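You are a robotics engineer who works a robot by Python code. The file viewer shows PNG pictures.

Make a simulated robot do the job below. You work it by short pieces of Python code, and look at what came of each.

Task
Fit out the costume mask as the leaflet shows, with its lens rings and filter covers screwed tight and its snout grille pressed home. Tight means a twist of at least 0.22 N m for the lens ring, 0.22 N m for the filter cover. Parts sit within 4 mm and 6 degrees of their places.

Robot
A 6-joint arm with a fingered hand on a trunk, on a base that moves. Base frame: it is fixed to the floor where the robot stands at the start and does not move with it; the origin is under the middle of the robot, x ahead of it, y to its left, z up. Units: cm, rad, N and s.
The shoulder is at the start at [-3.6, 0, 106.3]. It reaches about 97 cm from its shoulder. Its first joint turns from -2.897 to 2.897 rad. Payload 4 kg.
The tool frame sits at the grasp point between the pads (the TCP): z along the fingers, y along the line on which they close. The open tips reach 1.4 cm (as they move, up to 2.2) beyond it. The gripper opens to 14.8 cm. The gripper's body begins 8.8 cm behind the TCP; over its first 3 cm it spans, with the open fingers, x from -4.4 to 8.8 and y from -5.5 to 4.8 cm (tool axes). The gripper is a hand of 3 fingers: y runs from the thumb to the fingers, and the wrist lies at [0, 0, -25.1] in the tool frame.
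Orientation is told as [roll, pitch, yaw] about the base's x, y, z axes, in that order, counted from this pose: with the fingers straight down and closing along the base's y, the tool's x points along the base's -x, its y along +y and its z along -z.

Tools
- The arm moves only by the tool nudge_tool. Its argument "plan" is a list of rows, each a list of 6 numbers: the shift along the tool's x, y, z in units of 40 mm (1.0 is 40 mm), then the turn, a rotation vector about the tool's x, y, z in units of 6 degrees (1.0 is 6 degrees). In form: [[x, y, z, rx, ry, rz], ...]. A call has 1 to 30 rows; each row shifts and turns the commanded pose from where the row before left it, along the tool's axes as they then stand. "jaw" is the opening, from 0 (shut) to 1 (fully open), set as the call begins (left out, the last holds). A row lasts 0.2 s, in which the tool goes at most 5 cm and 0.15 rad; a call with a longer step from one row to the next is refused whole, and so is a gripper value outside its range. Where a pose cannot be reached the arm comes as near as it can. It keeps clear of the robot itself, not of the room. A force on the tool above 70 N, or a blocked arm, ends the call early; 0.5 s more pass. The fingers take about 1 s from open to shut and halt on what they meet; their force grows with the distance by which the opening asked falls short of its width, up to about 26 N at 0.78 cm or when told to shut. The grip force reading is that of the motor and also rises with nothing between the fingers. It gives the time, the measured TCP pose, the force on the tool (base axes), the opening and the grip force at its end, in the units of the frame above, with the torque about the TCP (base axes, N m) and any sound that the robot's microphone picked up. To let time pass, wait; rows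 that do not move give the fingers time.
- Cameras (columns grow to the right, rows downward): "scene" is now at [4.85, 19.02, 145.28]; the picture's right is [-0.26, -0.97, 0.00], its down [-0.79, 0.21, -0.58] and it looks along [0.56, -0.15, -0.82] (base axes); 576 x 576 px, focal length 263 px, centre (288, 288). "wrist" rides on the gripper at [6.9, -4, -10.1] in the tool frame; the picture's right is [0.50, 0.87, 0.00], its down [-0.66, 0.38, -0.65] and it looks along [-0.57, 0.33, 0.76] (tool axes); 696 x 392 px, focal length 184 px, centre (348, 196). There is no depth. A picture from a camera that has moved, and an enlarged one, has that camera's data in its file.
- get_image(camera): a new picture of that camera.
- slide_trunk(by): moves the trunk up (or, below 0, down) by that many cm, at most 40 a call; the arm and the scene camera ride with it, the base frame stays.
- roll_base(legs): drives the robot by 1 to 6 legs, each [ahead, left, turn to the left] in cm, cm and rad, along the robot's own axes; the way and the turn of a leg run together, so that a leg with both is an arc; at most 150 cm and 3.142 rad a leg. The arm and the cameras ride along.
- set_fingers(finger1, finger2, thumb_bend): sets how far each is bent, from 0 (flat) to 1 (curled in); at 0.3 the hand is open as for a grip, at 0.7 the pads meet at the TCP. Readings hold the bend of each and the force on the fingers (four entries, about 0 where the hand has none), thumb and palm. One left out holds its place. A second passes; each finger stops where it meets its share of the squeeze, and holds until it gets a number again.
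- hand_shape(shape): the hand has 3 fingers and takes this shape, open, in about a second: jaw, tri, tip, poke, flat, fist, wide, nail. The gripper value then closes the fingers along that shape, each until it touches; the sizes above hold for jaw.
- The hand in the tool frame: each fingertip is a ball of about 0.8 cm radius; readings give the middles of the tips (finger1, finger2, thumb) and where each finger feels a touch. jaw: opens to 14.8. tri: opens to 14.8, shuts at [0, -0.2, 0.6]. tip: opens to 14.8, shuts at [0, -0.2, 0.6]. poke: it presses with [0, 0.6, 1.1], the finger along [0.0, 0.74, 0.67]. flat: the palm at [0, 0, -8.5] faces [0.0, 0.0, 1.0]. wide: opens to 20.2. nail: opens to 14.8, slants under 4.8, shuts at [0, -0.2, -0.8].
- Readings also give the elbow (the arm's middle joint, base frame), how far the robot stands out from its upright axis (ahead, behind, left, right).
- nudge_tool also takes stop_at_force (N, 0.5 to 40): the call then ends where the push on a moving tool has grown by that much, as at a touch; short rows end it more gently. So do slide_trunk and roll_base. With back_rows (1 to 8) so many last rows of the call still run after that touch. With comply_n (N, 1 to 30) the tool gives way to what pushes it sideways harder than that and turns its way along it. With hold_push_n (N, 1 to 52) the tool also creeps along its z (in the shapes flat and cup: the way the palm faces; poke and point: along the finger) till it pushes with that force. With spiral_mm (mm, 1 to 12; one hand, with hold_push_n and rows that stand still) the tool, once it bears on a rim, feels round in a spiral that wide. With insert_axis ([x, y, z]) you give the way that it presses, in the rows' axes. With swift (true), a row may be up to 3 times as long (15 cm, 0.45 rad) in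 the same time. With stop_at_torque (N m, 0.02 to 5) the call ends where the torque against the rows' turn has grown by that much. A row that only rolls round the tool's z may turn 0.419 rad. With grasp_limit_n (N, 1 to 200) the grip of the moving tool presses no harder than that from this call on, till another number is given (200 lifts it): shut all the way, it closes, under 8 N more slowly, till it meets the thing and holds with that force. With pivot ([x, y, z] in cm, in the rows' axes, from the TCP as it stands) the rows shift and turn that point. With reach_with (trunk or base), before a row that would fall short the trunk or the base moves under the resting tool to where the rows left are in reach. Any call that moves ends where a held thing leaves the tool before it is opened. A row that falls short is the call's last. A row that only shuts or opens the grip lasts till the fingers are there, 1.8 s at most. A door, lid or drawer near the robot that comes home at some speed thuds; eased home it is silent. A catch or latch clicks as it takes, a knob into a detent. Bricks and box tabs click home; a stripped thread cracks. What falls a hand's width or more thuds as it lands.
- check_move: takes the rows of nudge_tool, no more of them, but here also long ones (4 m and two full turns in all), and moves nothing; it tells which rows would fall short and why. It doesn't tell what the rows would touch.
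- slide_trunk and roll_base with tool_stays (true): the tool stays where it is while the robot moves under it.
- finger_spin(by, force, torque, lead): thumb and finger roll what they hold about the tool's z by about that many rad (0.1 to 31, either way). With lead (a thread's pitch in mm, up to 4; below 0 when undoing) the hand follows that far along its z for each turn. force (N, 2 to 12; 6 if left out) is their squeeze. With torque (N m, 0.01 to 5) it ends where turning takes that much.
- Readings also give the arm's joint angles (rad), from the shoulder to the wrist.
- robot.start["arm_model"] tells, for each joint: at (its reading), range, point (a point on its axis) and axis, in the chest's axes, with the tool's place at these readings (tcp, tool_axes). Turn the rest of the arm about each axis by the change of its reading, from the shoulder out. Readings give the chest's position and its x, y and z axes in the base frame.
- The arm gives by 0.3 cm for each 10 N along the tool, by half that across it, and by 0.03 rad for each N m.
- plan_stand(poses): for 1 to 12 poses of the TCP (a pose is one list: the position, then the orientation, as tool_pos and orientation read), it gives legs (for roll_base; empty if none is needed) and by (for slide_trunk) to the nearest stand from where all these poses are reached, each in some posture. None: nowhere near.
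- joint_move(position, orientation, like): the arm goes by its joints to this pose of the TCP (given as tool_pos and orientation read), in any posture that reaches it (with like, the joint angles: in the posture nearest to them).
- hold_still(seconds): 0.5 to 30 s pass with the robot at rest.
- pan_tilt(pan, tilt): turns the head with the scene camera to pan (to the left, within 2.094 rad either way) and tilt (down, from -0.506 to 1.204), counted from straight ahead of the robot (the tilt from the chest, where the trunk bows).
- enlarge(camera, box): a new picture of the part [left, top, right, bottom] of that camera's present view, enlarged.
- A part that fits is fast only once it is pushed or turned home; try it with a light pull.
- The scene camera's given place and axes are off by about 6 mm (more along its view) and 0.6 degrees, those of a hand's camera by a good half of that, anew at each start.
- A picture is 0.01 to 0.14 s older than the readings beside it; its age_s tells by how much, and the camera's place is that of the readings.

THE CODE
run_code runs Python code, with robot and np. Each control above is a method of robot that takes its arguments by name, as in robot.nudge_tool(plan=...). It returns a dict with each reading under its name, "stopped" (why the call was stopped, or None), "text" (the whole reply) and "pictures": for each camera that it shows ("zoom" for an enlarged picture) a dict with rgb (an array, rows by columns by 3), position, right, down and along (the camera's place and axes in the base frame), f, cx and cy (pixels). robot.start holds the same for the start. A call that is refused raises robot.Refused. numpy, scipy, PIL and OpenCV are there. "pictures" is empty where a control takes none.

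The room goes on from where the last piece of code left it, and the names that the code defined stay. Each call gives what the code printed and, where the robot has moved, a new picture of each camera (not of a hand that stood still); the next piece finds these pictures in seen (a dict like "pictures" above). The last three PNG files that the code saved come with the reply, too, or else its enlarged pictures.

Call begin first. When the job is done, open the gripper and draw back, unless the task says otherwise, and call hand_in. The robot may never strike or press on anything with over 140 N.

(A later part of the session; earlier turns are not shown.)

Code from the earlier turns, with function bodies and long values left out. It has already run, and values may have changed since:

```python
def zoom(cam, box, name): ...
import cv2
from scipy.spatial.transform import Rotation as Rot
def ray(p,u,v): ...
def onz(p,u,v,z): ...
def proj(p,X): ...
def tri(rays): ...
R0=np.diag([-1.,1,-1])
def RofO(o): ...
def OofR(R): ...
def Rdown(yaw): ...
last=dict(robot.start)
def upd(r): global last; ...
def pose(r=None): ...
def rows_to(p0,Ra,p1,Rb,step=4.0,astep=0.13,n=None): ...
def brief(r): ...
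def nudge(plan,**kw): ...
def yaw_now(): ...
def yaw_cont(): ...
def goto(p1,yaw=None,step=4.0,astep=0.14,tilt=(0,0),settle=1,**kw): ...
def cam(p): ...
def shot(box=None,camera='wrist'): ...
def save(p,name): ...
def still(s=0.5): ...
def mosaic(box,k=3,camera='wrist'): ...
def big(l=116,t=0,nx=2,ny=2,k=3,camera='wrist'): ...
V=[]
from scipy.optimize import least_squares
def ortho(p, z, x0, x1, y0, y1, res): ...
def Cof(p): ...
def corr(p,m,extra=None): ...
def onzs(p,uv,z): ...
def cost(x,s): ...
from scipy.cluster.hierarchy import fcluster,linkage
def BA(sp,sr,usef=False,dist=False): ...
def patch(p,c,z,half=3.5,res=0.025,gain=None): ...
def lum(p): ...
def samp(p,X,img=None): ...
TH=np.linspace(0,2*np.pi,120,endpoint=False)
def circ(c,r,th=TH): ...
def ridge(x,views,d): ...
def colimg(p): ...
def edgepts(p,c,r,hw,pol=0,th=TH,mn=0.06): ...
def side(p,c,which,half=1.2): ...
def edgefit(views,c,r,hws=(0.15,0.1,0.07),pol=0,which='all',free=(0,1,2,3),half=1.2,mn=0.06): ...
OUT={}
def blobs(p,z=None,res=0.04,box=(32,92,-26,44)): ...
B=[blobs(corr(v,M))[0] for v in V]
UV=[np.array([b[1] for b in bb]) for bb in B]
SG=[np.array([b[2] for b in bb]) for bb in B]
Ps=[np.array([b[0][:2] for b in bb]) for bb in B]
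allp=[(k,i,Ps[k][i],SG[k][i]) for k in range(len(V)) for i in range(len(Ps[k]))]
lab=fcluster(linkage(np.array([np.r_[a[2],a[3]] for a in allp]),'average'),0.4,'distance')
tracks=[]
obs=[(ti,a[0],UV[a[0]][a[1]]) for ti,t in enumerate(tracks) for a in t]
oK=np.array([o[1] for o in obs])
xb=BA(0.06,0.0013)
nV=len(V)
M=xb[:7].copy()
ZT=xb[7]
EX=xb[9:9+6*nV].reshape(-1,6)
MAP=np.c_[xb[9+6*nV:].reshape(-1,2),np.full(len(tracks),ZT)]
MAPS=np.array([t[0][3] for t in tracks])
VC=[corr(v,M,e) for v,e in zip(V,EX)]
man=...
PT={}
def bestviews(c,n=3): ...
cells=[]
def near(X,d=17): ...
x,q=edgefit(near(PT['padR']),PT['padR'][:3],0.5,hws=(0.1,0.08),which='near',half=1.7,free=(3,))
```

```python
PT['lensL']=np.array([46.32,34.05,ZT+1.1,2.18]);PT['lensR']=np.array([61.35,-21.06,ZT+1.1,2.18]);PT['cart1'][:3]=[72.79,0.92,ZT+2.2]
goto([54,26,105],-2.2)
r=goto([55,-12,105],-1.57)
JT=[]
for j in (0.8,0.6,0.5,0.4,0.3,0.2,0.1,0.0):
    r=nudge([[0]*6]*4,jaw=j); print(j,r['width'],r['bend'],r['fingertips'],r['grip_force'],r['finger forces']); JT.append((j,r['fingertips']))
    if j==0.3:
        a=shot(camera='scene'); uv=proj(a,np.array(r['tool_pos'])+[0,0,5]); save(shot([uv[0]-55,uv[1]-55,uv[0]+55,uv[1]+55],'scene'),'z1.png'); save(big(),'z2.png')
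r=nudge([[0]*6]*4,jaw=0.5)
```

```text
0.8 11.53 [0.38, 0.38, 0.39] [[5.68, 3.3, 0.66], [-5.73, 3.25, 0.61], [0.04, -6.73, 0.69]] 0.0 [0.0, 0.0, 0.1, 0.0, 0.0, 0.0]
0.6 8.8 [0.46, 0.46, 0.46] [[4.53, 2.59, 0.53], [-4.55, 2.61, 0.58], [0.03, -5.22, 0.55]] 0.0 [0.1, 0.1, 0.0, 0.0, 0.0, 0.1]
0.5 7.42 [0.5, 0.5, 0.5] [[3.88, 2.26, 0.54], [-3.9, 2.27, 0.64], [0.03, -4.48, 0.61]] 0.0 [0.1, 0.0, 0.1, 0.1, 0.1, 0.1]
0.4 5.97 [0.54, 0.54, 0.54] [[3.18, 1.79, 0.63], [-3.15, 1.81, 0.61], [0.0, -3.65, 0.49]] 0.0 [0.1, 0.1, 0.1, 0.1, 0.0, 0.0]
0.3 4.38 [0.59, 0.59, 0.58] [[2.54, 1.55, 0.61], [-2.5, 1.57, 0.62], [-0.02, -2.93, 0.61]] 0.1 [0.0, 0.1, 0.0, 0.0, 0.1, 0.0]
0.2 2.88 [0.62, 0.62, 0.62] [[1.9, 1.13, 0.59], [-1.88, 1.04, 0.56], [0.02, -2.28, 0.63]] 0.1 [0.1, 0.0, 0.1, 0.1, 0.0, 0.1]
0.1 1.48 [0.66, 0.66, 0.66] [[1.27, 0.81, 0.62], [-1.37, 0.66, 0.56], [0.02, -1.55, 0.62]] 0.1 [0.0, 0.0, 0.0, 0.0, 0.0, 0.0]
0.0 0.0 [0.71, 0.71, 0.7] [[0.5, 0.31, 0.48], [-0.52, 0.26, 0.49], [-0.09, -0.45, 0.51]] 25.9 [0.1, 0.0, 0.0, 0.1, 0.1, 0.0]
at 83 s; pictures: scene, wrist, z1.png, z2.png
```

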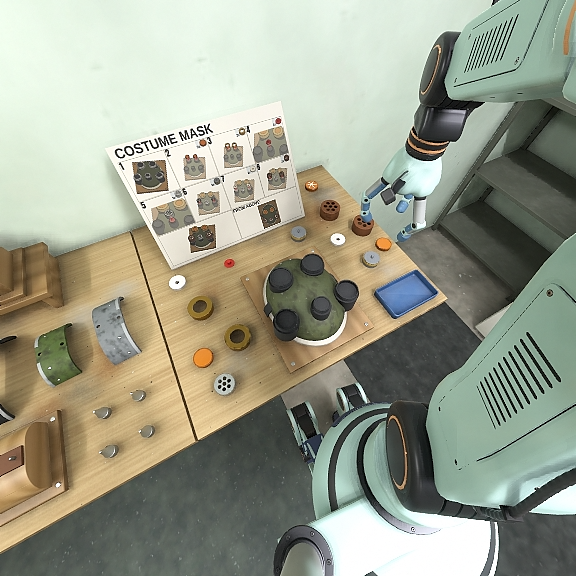

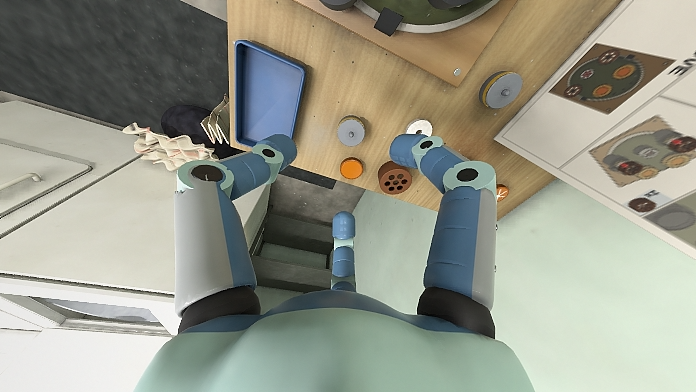

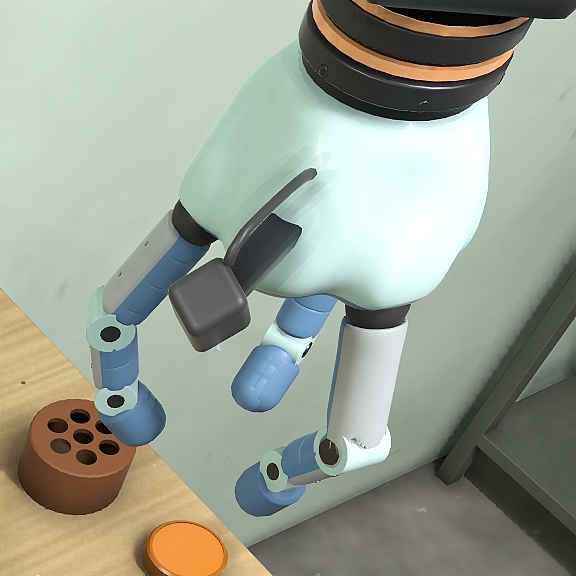

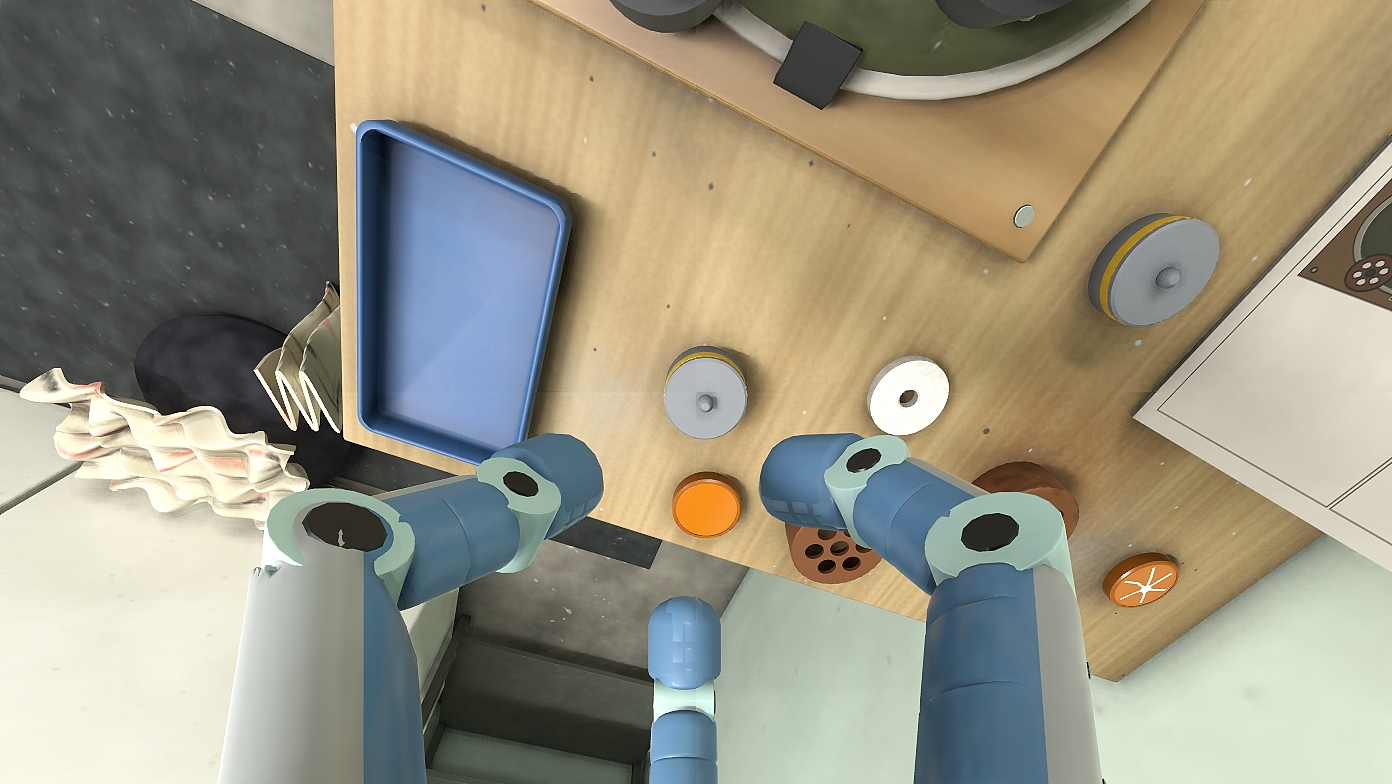

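```python
# camera in the tool frame (mean over the survey)
Cs=[];Pp=[]
for v in VC:
    Cs.append(v['tR'].T@Cof(v));Pp.append(v['tR'].T@(v['position']-v['tp']))
CT=Rot.from_matrix(np.array(Cs)).mean().as_matrix();PTc=np.mean(Pp,0);print(CT,PTc,np.std(Pp,0))
def intool(p):
    q=dict(p);q['position']=PTc;q['right'],q['down'],q['along']=CT.T;return q
def onx(p,u,v,x):
    o,d=ray(p,u,v);return o+d*(x-o[0])/d[0]
r=nudge([[0]*6]*4,jaw=0.4);print(r['width'],r['fingertips'])
a=big();q=intool(a)
for xx in (0.7,0.85,1.0): print(xx,'jaw.3',onx(q,520,483,xx),onx(q,344,526,xx),'open',onx(q,283,383,xx),onx(q,251,518,xx))
im=a['rgb'].copy()
def drawball(im,q,c,rad,col=(255,0,0)):
    d=c-q['position'];D=np.linalg.norm(d);d/=D;e1=np.cross(d,[0,0,1.]);e1/=np.linalg.norm(e1);e2=np.cross(d,e1)
    pts=c-d*rad*rad/D+rad*np.sqrt(1-(rad/D)**2)*(np.outer(np.cos(TH),e1)+np.outer(np.sin(TH),e2))
    cv2.polylines(im,[np.round(proj(q,pts)).astype(np.int32)],True,col,1)
Rt=r['width']/2+0.8
for az in (30,150,270): drawball(im,q,np.array([Rt*np.cos(np.radians(az)),Rt*np.sin(np.radians(az)),0.6]),0.8)
save(im,'z1.png')
# side view of the thumb in its own plane
ys=np.arange(-10,0,0.02);zs=np.arange(-8,3,0.02);Y,Z=np.meshgrid(ys,zs)
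uv=proj(q,np.stack([np.full_like(Y,0.0),Y,Z],-1));sv=cv2.remap(a['rgb'],(uv[...,0]-.5).astype(np.float32),(uv[...,1]-.5).astype(np.float32),cv2.INTER_LINEAR)
for i in range(0,550,50): sv[i,::2]=255;
for i in range(0,500,50): sv[::2,i]=255
save(sv,'z2.png')
```

```text
[[ 0.503 -0.654 -0.564]
 [ 0.864  0.378  0.332]
 [-0.004 -0.655  0.756]] [ 7.03  -3.776 -9.993] [0.046 0.058 0.06 ]
6.01 [[3.24, 1.95, 0.5], [-3.18, 1.92, 0.67], [0.0, -3.67, 0.67]]
0.7 jaw.3 [ 0.7   -3.942 -0.697] [ 0.7   -5.821 -3.512] open [ 0.7   -7.913 -0.906] [ 0.7   -6.726 -3.99 ]
0.85 jaw.3 [ 0.85  -3.938 -0.918] [ 0.85  -5.772 -3.665] open [ 0.85  -7.815 -1.121] [ 0.85  -6.656 -4.133]
1.0 jaw.3 [ 1.    -3.934 -1.138] [ 1.    -5.724 -3.819] open [ 1.    -7.717 -1.337] [ 1.    -6.586 -4.275]
at 84 s; pictures: scene, wrist, z1.png, z2.png
```

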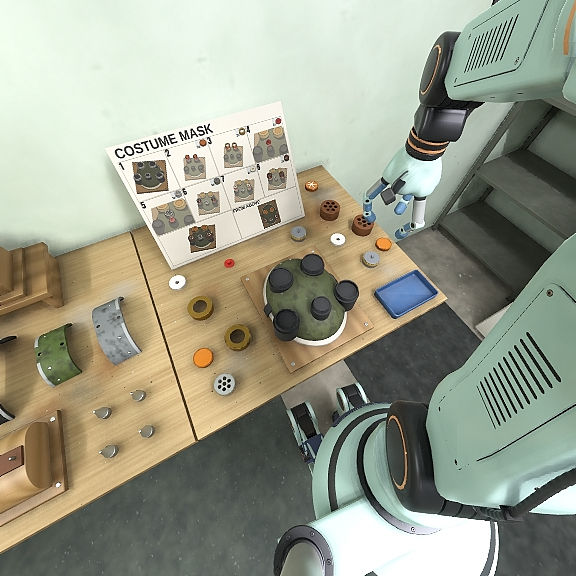

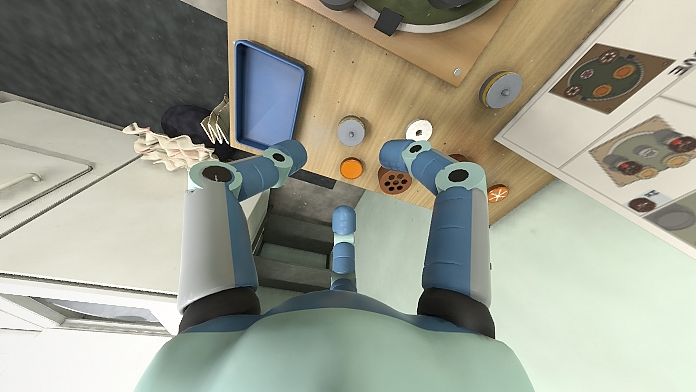

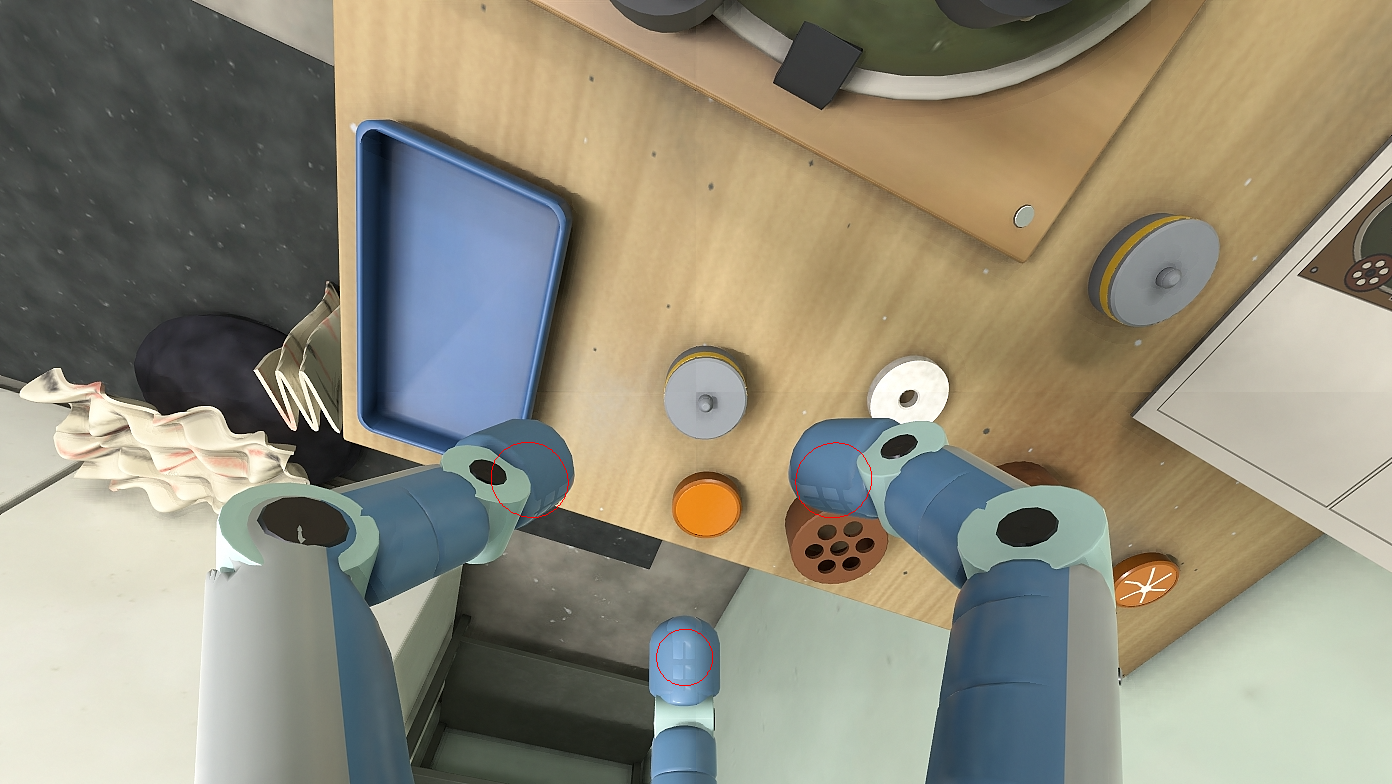

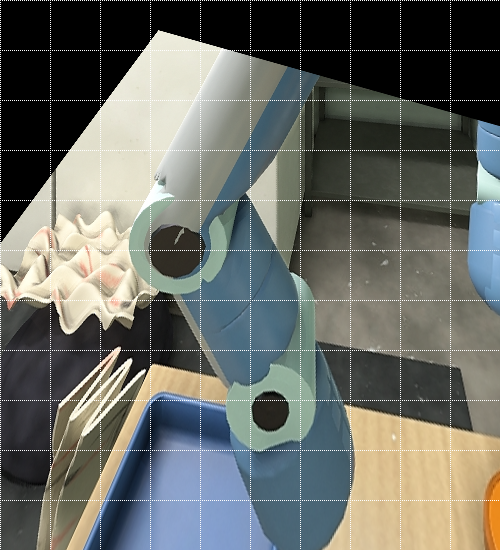

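```python
def campose_tool(p):
    # tool pose implied by a (corrected) wrist picture
    R=Cof(p)@CT.T; return p['position']-R@PTc,R
def localize(v,box=None):
    q=corr(v,M)
    c=q['position'];box=box or (max(32,c[0]-25),min(92,c[0]+25),max(-26,c[1]-25),min(44,c[1]+25))
    b,_=blobs(q,box=box)
    X=[];U_=[]
    for P,uv,s in b:
        d=np.linalg.norm(MAP[:,:2]-P[:2],axis=1)+(MAPS!=s)*9;j=np.argmin(d)
        if d[j]<0.35: X.append(MAP[j]);U_.append(uv)
    X=np.array(X).reshape(-1,3);U_=np.array(U_).reshape(-1,2)
    ptool=v['tp']+ (Cof(q)@CT.T)@PTc
    def res(e):
        qq=corr(v,M,e)
        return np.r_[(proj(qq,X)-U_).ravel()/0.3 if len(X) else [],e[:3]/0.055,e[3:]/0.0013,(qq['position']-ptool)/0.055]
    o=least_squares(res,np.zeros(6),loss='soft_l1',x_scale=[.05]*3+[.001]*3)
    qq=corr(v,M,o.x);qq['n']=len(X)
    return qq
def look(pr=True):
    v=localize(big());p,R=campose_tool(v);v['P']=p;v['R']=R
    if pr: print('vis pos',p,'ori',OofR(R),'n',v['n'],'| read',last['tool_pos'],last['orientation'])
    return v
def shift(d,drot=(0,0,0),R=None,n=None,step=1.0,settle=2,**kw):
    # d, drot in base axes
    R=pose()[1] if R is None else R
    d=np.array(d,float);rv=R.T@np.array(drot,float)
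    if n is None: n=int(max(1,np.ceil(np.linalg.norm(d)/step),np.ceil(np.linalg.norm(rv)/0.1)))
    rows=rows_to(np.zeros(3),R,d,R@Rot.from_rotvec(rv).as_matrix(),n=n)+[[0]*6]*settle
    return nudge(rows,**kw)
def fine(p1,yaw,tol=0.04,it=3,Rt=None):
    Rt=Rdown(yaw) if Rt is None else Rt
    for i in range(it+1):
        v=look()
        d=np.array(p1)-v['P'];dr=Rot.from_matrix(Rt@v['R'].T).as_rotvec()
        if (np.linalg.norm(d[:2])<tol and abs(d[2])<2*tol and np.linalg.norm(dr[:2])<0.004) or i==it: return v
        shift(d,dr,R=v['R'])
def jawfor(w): return float(np.clip(w/14.8,0,1))
c=PT['lensL']
goto([50,15,104],-0.47); goto([c[0],c[1],104],-0.47); r=goto([c[0],c[1],ZT+5],-0.47,jaw=jawfor(6.0),step=3);brief(r)
v=fine([c[0],c[1],ZT+4],-0.47);save(v,'z1.png')
```

```text
t 89.7 pos [46.29, 34.19, 89.31] ori [0.0, 0.001, -0.469] F [-0.3, 0.7, 0.5] M [0.0, -0.03, 0.0] w 5.98 gf 0.1 ff [0.1, 0.1] 0.1 stop: None 
vis pos [46.311 34.116 89.374] ori [-0.001  0.003 -0.47 ] n 14 | read [46.29, 34.19, 89.31] [0.0, 0.001, -0.469]
vis pos [46.43  34.098 88.577] ori [ 0.001  0.002 -0.47 ] n 13 | read [46.36, 34.06, 88.47] [0.0, 0.001, -0.469]
vis pos [46.265 34.001 88.428] ori [ 0.001  0.002 -0.469] n 12 | read [46.26, 33.93, 88.31] [0.0, 0.001, -0.469]
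vis pos [46.338 34.103 88.437] ori [ 0.001 -0.007 -0.468] n 12 | read [46.31, 33.98, 88.42] [0.002, -0.007, -0.468]
at 92 s; pictures: scene, wrist, z1.png
```

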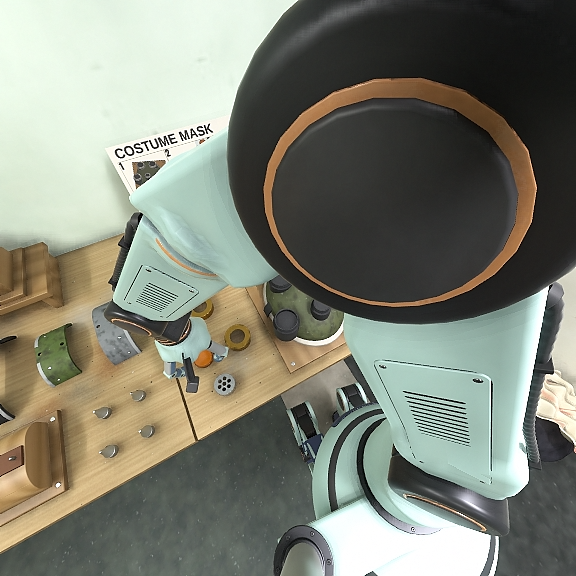

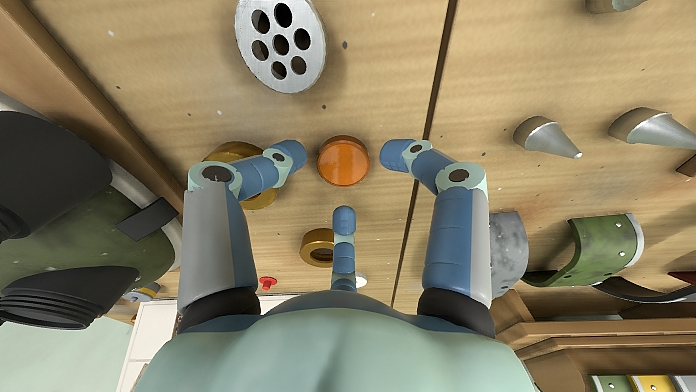

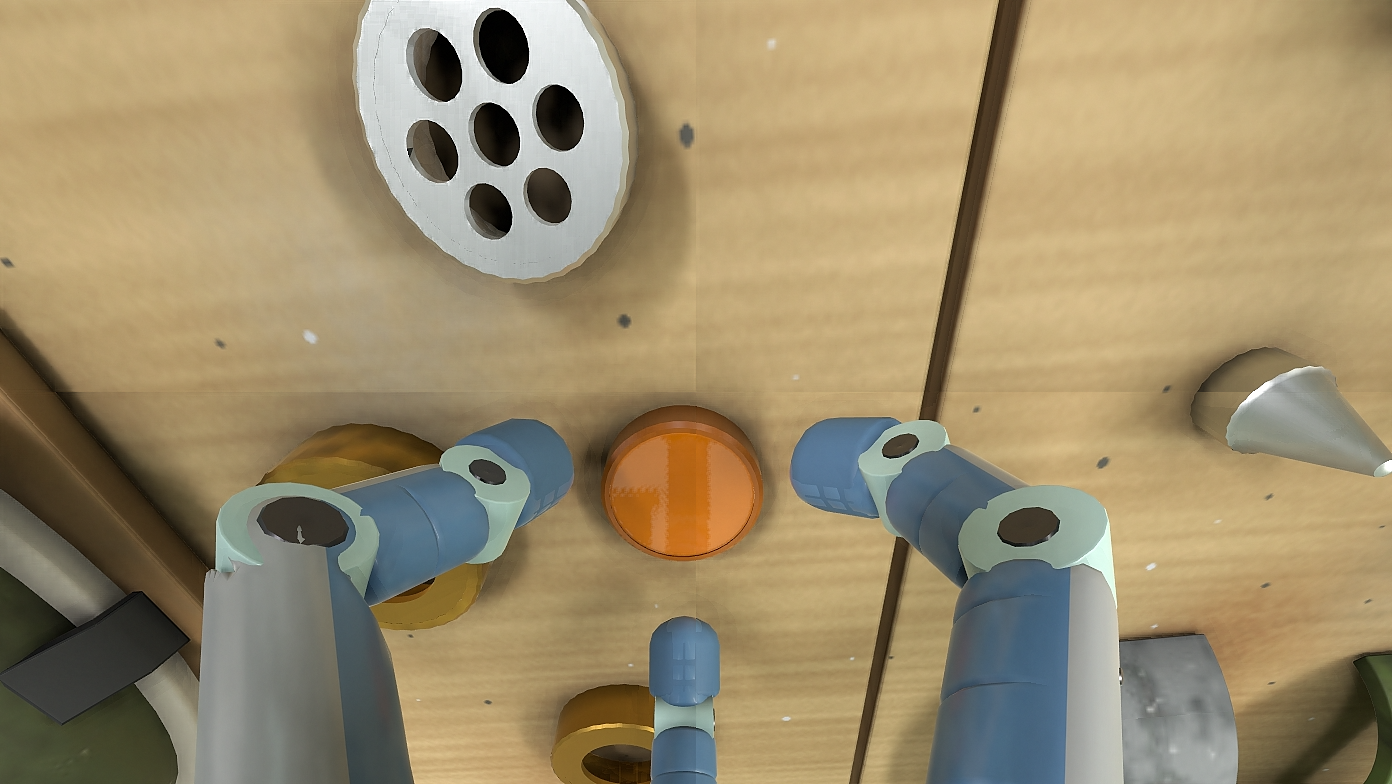

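```python
def down(d,step=0.15,f=4,**kw):
    n=int(np.ceil(d/step));R=pose()[1]
    rows=[list(map(float,np.r_[R.T@np.array([0,0,-d/n])/4,0,0,0]))]*n
    return nudge(rows,stop_at_force=f,**kw)
r=shift([0,0,-1.6],step=0.6);brief(r)
r=down(1.6,0.08,3);brief(r);print(r['text'])
r=still();brief(r);v=look();save(v,'z1.png')
```

```text
t 92.8 pos [46.31, 33.98, 86.78] ori [0.002, -0.007, -0.47] F [0.5, 0.1, 0.4] M [0.02, 0.01, -0.03] w 5.98 gf 0.1 ff [0.0, 0.0] 0.1 stop: None 
t 94.5 pos [46.3, 34.07, 86.47] ori [0.002, -0.005, -0.468] F [-0.7, -0.7, 0.9] M [0.04, 0.02, -0.01] w 5.98 gf 0.0 ff [1.8, 0.1] 0.0 stop: stopped in row 6: the force on the tool changed by as much as was asked; the commanded pose now lies on the row's line, as far along as the tool got 
time_s: 94.5
tool_pos: [46.3, 34.07, 86.47]
orientation: [0.002, -0.005, -0.468]
force: [-0.7, -0.7, 0.9]
moment: [0.04, 0.02, -0.01]
width: 5.98
grip_force: 0.0
shape: jaw
bend: [0.54, 0.54, 0.54]
finger forces: [1.8, 0.1, 0.0, 0.0, 0.0, 0.0]
fingertips: [[3.24, 1.79, 0.61], [-3.18, 1.92, 0.67], [-0.04, -3.82, 0.55]]
touch: [[3.24, 1.72, 1.51], -, -]
joint angles: [-0.819, 0.337, 0.0, 2.098, -0.234, 0.597, -0.099]
elbow: [33.43, 15.48, 138.02]
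joints allow a turn about the tool's z of: [2.967, -2.793]
trunk travel left (down, up): [-21.5, 10.1]
robot x, y, heading: [20.16, 4.01, -0.002]
stands out: [33.5, 30.5, 36.8, 26.0]
chest position: [13.56, 4.03, 106.78]
chest axes: [[0.9849, -0.0025, -0.1729], [0.0025, 1.0, 0.0001], [0.1729, -0.0005, 0.9849]]
head pan, tilt: [-0.349, 1.051]
stopped in row 6: the force on the tool changed by as much as was asked; the commanded pose now lies on the row's line, as far along as the tool got
t 95.0 pos [46.3, 34.05, 86.49] ori [0.002, -0.005, -0.468] F [0.5, -0.7, 2.1] M [0.0, 0.06, -0.01] w 5.98 gf 0.1 ff [2.2, 0.1] 0.0 stop: None 
vis pos [46.344 34.044 86.529] ori [ 0.003 -0.005 -0.469] n 9 | read [46.3, 34.05, 86.49] [0.002, -0.005, -0.468]
at 95 s; pictures: scene, wrist, z1.png
```

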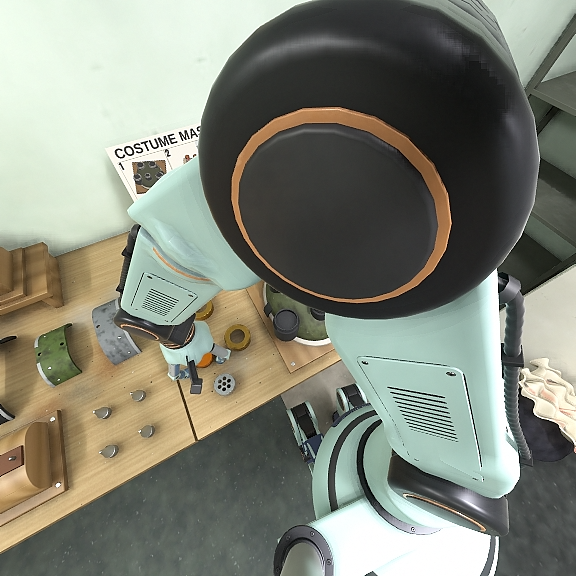

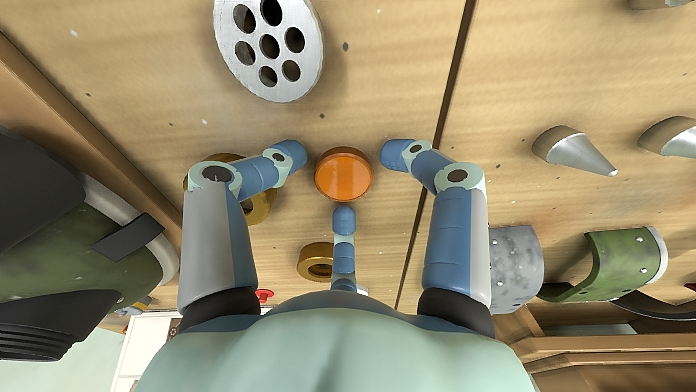

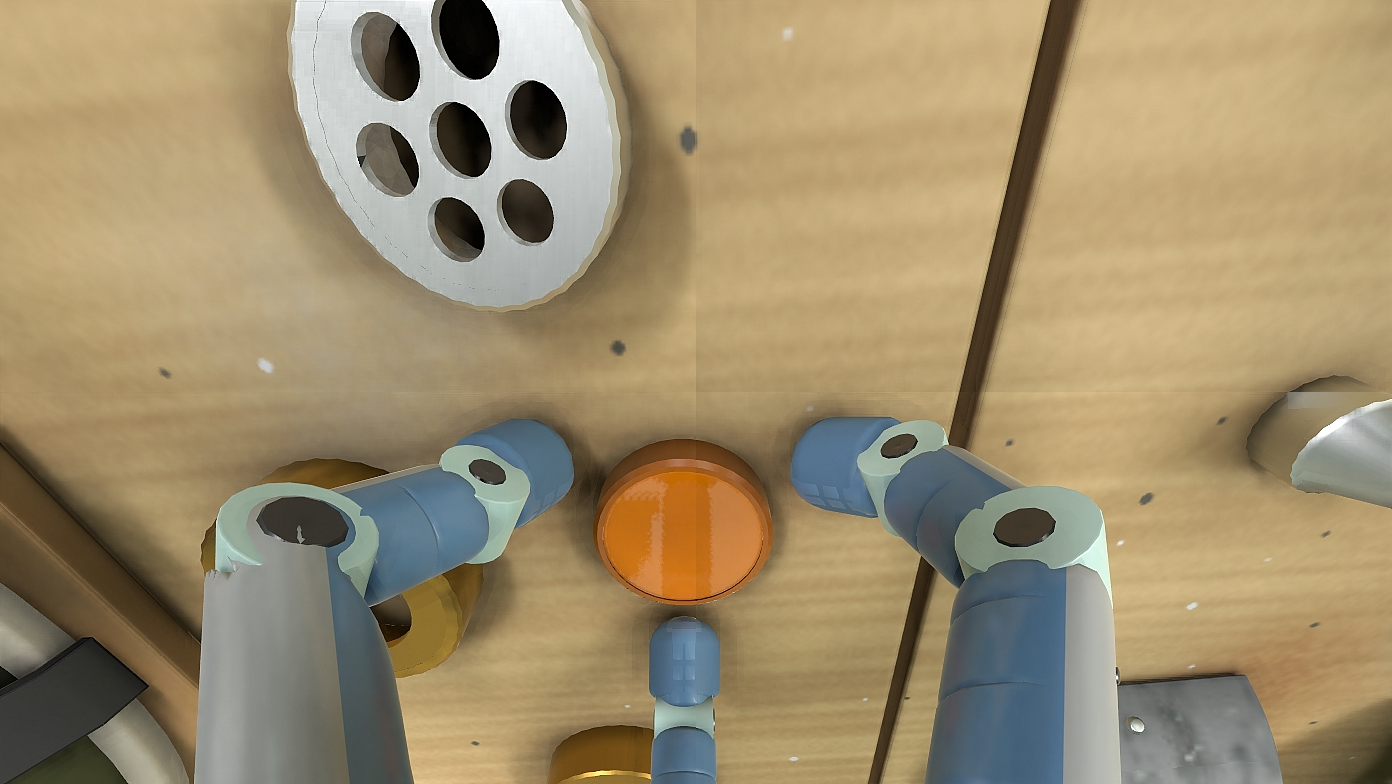

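```python
ZTIP=86.52   # TCP height at which the tips (jaw shape) touch the table
r=nudge([[0]*6]*5,jaw=0.0,grasp_limit_n=7);print(r['text'])
v=look();save(v,'z1.png')
```

```text
time_s: 97.1
tool_pos: [46.22, 34.07, 86.56]
orientation: [0.002, -0.005, -0.47]
force: [-0.2, 0.4, 0.4]
mean force: [-0.2, 0.46, 2.07]
moment: [0.01, -0.01, 0.0]
width: 4.07
grip_force: 6.8
shape: jaw
bend: [0.59, 0.6, 0.6]
finger forces: [6.5, 5.4, 0.0, 0.1, 5.3, 0.0]
fingertips: [[2.56, 1.4, 0.51], [-2.39, 1.37, 0.61], [0.0, -2.61, 0.49]]
touch: [[2.14, 1.19, 0.65], [-1.95, 1.0, 0.5], [-0.03, -1.96, 0.43]]
joint angles: [-0.819, 0.335, 0.0, 2.101, -0.236, 0.595, -0.098]
elbow: [33.43, 15.48, 138.02]
joints allow a turn about the tool's z of: [2.967, -2.793]
trunk travel left (down, up): [-21.5, 10.1]
robot x, y, heading: [20.16, 4.01, -0.002]
stands out: [32.8, 30.5, 36.3, 26.0]
chest position: [13.56, 4.04, 106.78]
chest axes: [[0.9849, -0.0025, -0.1729], [0.0025, 1.0, 0.0], [0.1729, -0.0004, 0.9849]]
head pan, tilt: [-0.349, 1.051]
vis pos [46.261 34.019 86.47 ] ori [ 0.002 -0.006 -0.469] n 10 | read [46.22, 34.07, 86.56] [0.002, -0.005, -0.47]
at 97 s; pictures: scene, wrist, z1.png
```

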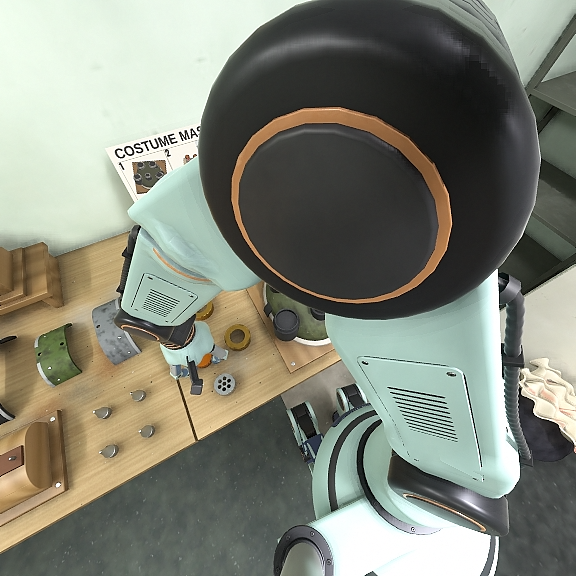

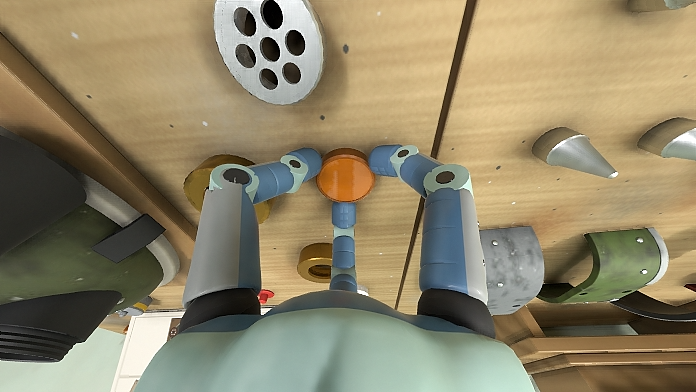

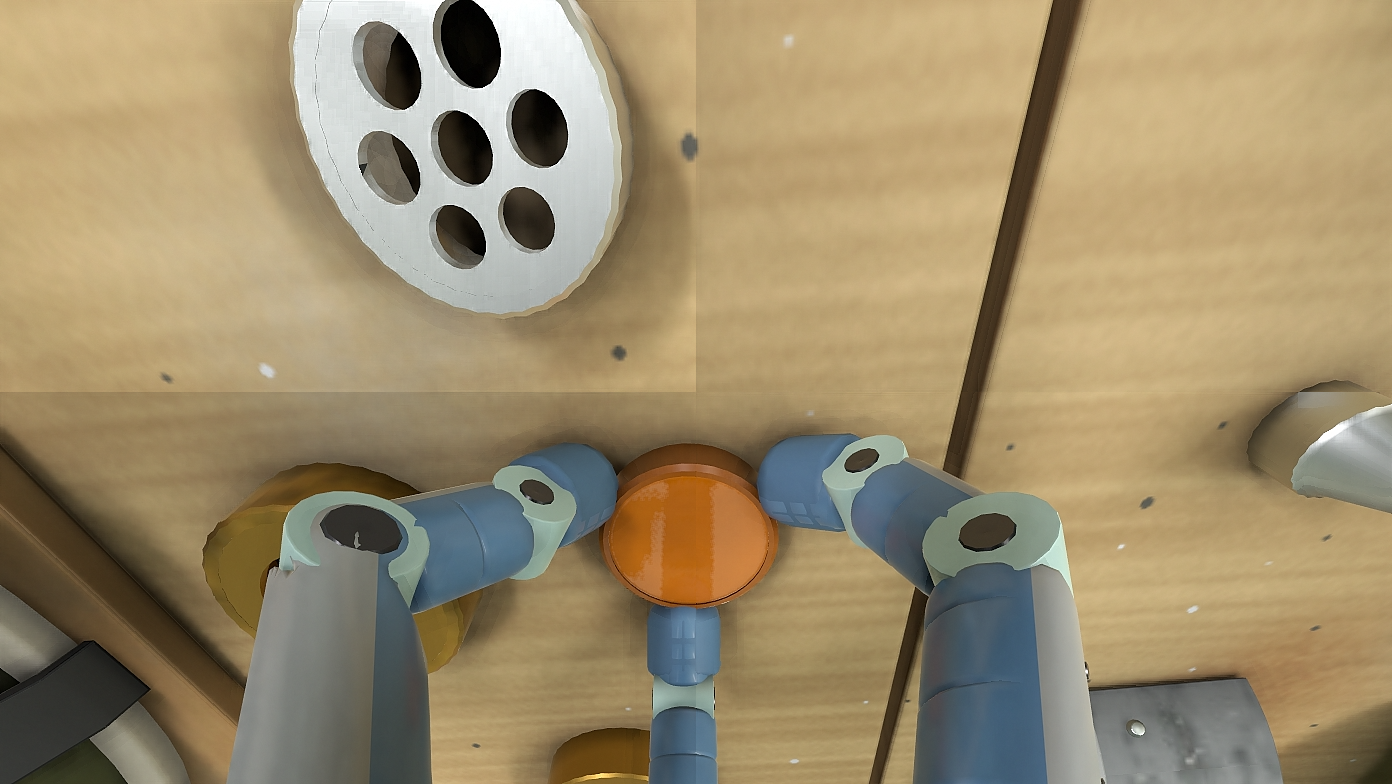

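```python
vg=v
r=shift([0,0,3],step=0.5);brief(r);print(r.get('touch'))
v=look();save(v,'z1.png')
def zoomhand(k=6,c=(344,172)):
    w,h=696/k,392/k
    return shot([c[0]-w/2,c[1]-h/2,c[0]+w/2,c[1]+h/2])
def flip(p):
    # camera in the 'hand' frame: tool axes turned so that z is up (x_h=-x_t, z_h=-z_t)
    q=dict(p);q.pop('L',None);q['position']=R0@PTc;q['right'],q['down'],q['along']=(R0@CT).T;return q
zz=zoomhand();save(zz,'z2.png')
```

```text
t 99.0 pos [46.25, 34.07, 89.33] ori [0.001, -0.007, -0.47] F [0.2, -0.2, -0.7] M [-0.02, 0.0, 0.03] w 4.07 gf 7.3 ff [5.3, 5.5] 5.2 stop: None 
[[1.95, 1.2, 0.49], [-1.87, 1.13, 0.53], [0.05, -1.97, 0.52]]
vis pos [46.265 34.072 89.472] ori [ 0.002 -0.007 -0.469] n 11 | read [46.25, 34.07, 89.33] [0.001, -0.007, -0.47]
at 99 s; pictures: scene, wrist, z1.png, z2.png
```

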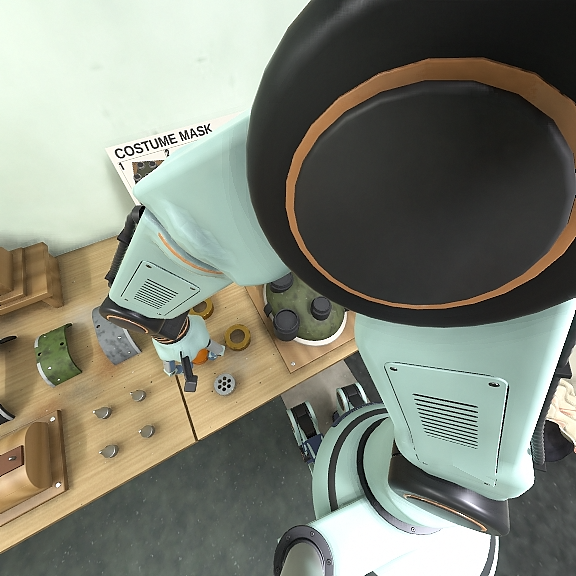

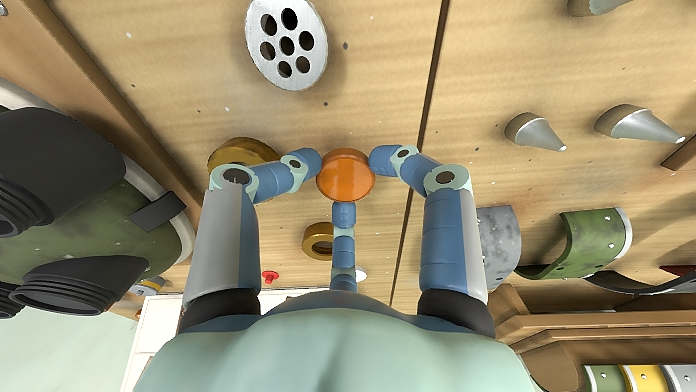

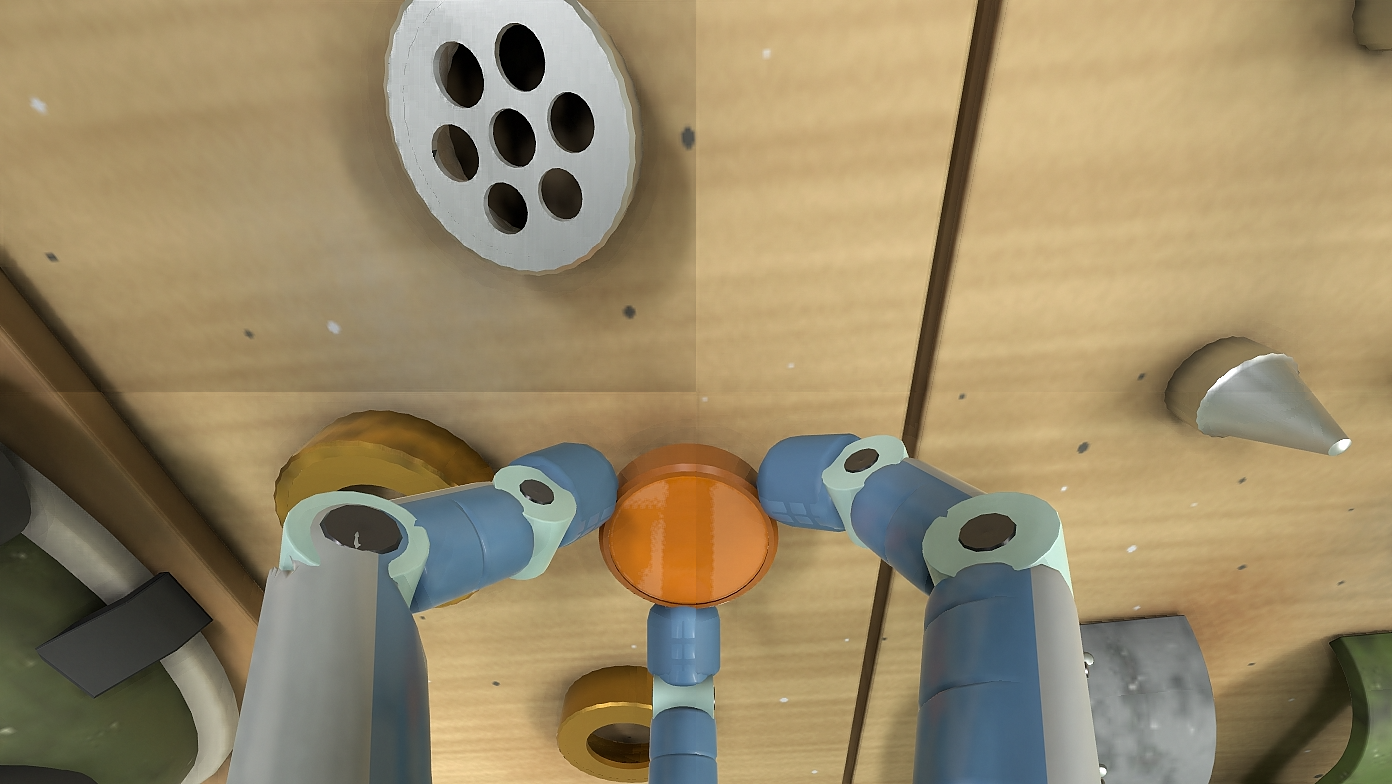

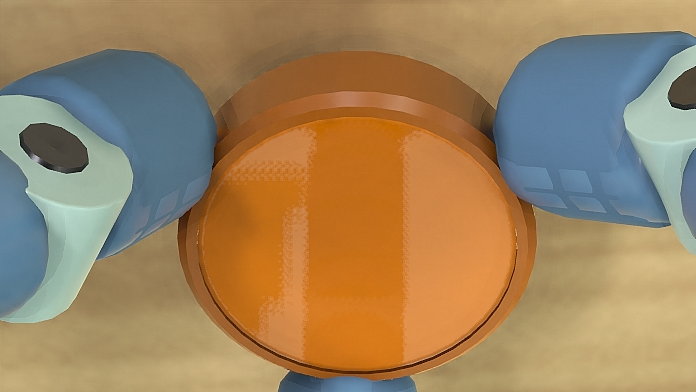

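```python
x,q=edgefit([vg],[46.26,34.1,ZT+1.08],2.19,hws=(0.15,0.08,0.06),which='far',half=1.5,free=(0,1));print(x,q)
x2,q=edgefit([vg],[46.26,34.1,ZT],2.17,hws=(0.15,0.08,0.06),which='near',half=0.7,free=(0,1));print(x2,q)
x3,q=edgefit([vg],[46.26,34.1,ZT+1.1],1.98,hws=(0.12,0.08,0.06),which='all',free=(0,1,3));print(x3,q)
off=vg['R'].T@(np.r_[x[:2],ZT]-vg['P']);print('off',off)
nh=vg['R'].T@np.array([0,0,1.]);print(nh)
S=OUT['eyeL']
r=goto([46.3,34,100],-0.47,step=3);r=goto([S[0],S[1],100],-0.47,step=3);r=goto([S[0],S[1],S[2]+off[2]+1.2],-0.47,step=1.5);brief(r)
v=look()
def held(v): return v['P']+v['R']@off
def sock(v,n,pr=True):
    S=OUT[n];x,q=edgefit([v],S[:3],S[3],hws=(0.15,0.1,0.06),free=(0,1),which='near',half=1.5)
    if pr: print('rim seen',x[:2]-S[:2],q)
    return x
def drawc(im,v,c,r,col):
    cv2.polylines(im,[np.round((proj(v,circ(c,r))-0.5)*8).astype(np.int32)],True,col,1,cv2.LINE_AA,3)
def zoomv(v,k=5,c=(344,160)):
    z=zoomhand(k,c)
    for key in('position','right','down','along'): z[key]=v[key]
    return z
xs=sock(v,'eyeL');print('held-rim',held(v)-xs[:3])
z=zoomv(v,4);im=z['rgb'].copy();drawc(im,z,xs[:3],2.5,(0,255,0));drawc(im,z,held(v),2.17,(0,0,255));save(im,'z1.png');save(v,'z2.png')
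```

```text
[46.176 34.072 85.529  2.19 ] (44, 0.52)
[46.364 34.168 84.449  2.17 ] (60, 1.0)
[46.309 34.165 85.549  2.002] (103, 0.78)
off [0.112 0.004 2.02 ]
[-0.006  0.002 -1.   ]
STOPPED stopped in row 5: the held thing left the tool; the commanded pose is now the measured one
t 103.6 pos [55.53, 12.31, 97.23] ori [0.003, -0.004, -0.47] F [0.0, 0.0, -1.1] M [0.03, -0.01, 0.04] w 0.03 gf 7.3 ff [0.1, 0.0] 0.0 stop: None 
vis pos [55.544 12.29  97.341] ori [ 0.003 -0.003 -0.469] n 11 | read [55.53, 12.31, 97.23] [0.003, -0.004, -0.47]
rim seen [0.114 0.099] (51, 0.84)
held-rim [-0.144  0.035  1.072]
at 104 s; pictures: scene, wrist, z1.png, z2.png
```

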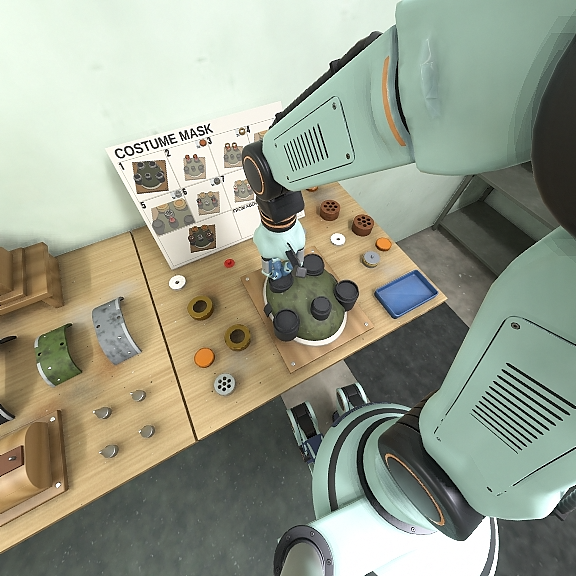

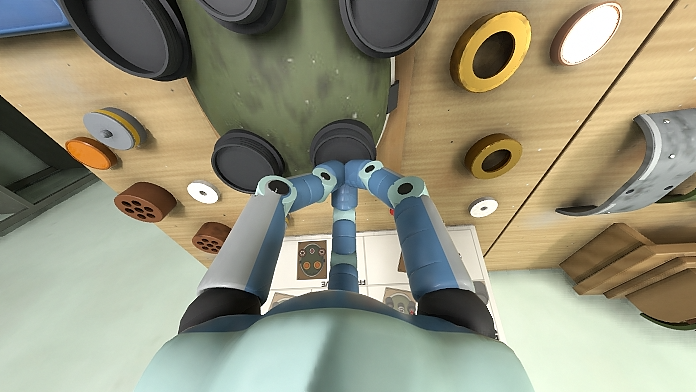

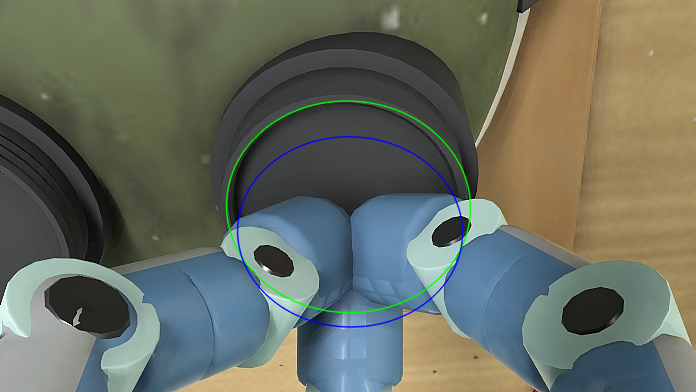

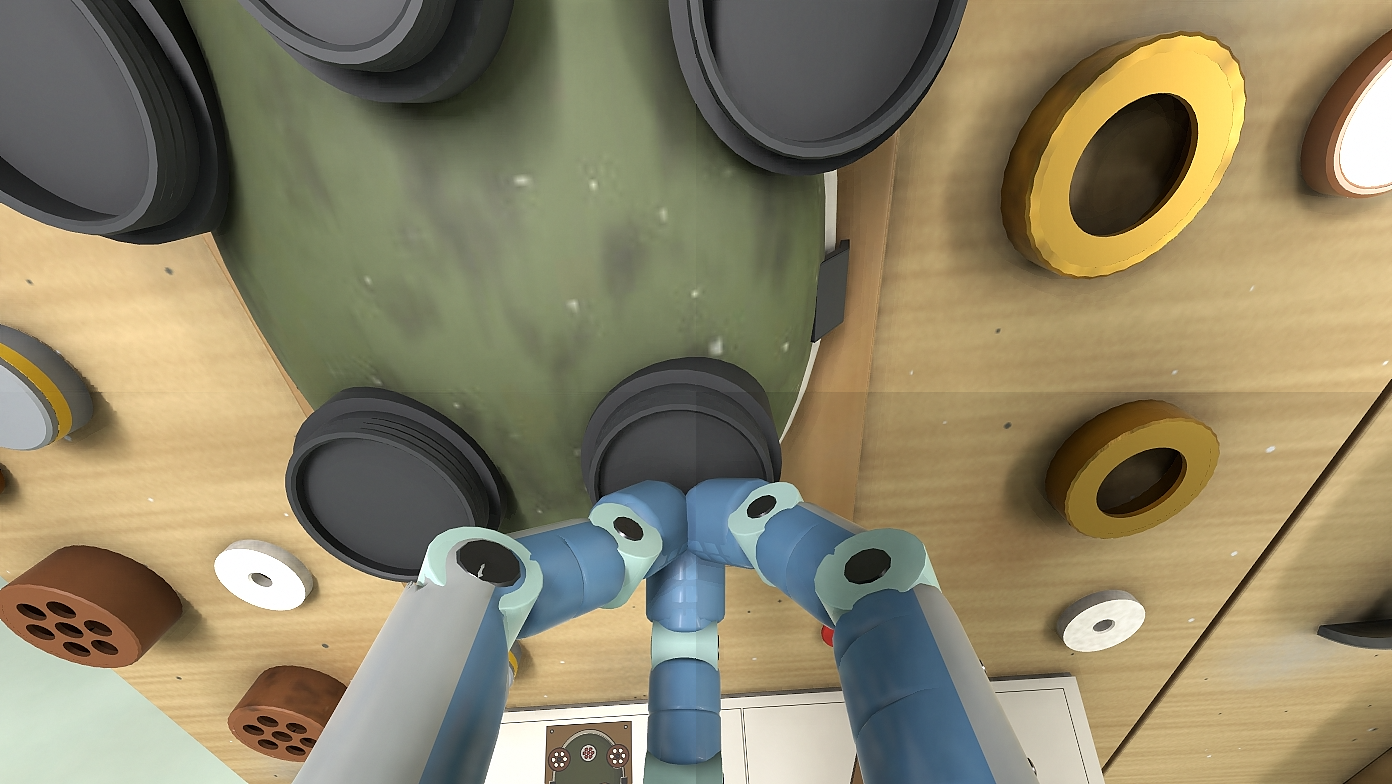

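```python
print([k for k in last.keys()])
class Halt(Exception): pass
def nudge(plan,**kw):
    r=upd(robot.nudge_tool(plan=plan,**kw))
    for k in r:
        if 'sound' in k or 'heard' in k: print('SOUND',k,r[k])
    if r['stopped'] and not ('stop_at_force' in kw or 'stop_at_torque' in kw or 'spiral_mm' in kw) or (r['stopped'] and 'left the tool' in r['stopped']):
        brief(r); raise Halt(r['stopped'])
    return r
goto([55.5,12.3,102],-0.47,jaw=0.4);goto([48,33,100],-0.47);goto([48,33,93],-0.47)
v=look();save(v,'z1.png')
r=upd(robot.hand_shape(shape='nail'));print(r['width'],r['fingertips'])
for j in (0.5,0.4,0.36,0.33,0.3,0.27,0.2,0.1,0.05):
    r=nudge([[0]*6]*4,jaw=j); print(j,r['width'],r['bend'],r['fingertips'],r['grip_force'])
    if j==0.3: save(big(),'z2.png')
    if j==0.1: save(big(),'z3.png')
```

```text
['stopped', 'text', 'time_s', 'tool_pos', 'orientation', 'force', 'moment', 'width', 'grip_force', 'shape', 'bend', 'finger forces', 'fingertips', 'joint angles', 'elbow', "joints allow a turn about the tool's z of", 'trunk travel left (down, up)', 'robot x, y, heading', 'stands out', 'chest position', 'chest axes', 'head pan, tilt', 'pictures']
vis pos [48.212 32.934 93.111] ori [ 0.004 -0.001 -0.47 ] n 14 | read [48.17, 32.89, 93.24] [0.005, -0.001, -0.47]
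14.05 [[7.11, 4.11, 0.57], [-6.94, 4.07, 0.6], [-0.08, -8.03, 0.68]]
0.5 7.31 [0.5, 0.5, 0.5] [[3.89, 2.29, 0.58], [-3.83, 2.26, 0.58], [0.01, -4.55, 0.55]] 0.1
0.4 5.86 [0.57, 0.56, 0.47] [[3.08, 1.77, -0.19], [-3.19, 1.8, -0.09], [0.01, -3.72, -0.14]] 0.0
0.36 5.27 [0.58, 0.58, 0.48] [[3.01, 1.68, -0.5], [-2.98, 1.74, -0.46], [-0.04, -3.4, -0.49]] 0.2
0.33 4.92 [0.61, 0.61, 0.5] [[2.74, 1.54, -0.85], [-2.73, 1.56, -0.64], [-0.02, -3.22, -0.79]] 0.1
0.3 4.69 [0.62, 0.62, 0.51] [[2.64, 1.52, -0.85], [-2.57, 1.47, -0.78], [0.08, -3.11, -0.77]] 0.1
0.27 4.03 [0.64, 0.63, 0.52] [[2.38, 1.37, -0.8], [-2.37, 1.38, -0.78], [0.0, -2.78, -0.81]] 0.0
0.2 2.94 [0.67, 0.67, 0.55] [[2.04, 1.05, -0.8], [-2.03, 1.07, -0.77], [0.0, -2.35, -0.82]] 0.0
0.1 1.44 [0.71, 0.71, 0.59] [[1.46, 0.72, -0.71], [-1.28, 0.82, -0.76], [0.01, -1.63, -0.72]] 0.0
0.05 0.81 [0.73, 0.73, 0.61] [[1.01, 0.68, -0.86], [-0.85, 0.56, -0.92], [0.01, -1.23, -0.79]] 0.0
at 123 s; pictures: scene, wrist, z1.png, z2.png, z3.png
```

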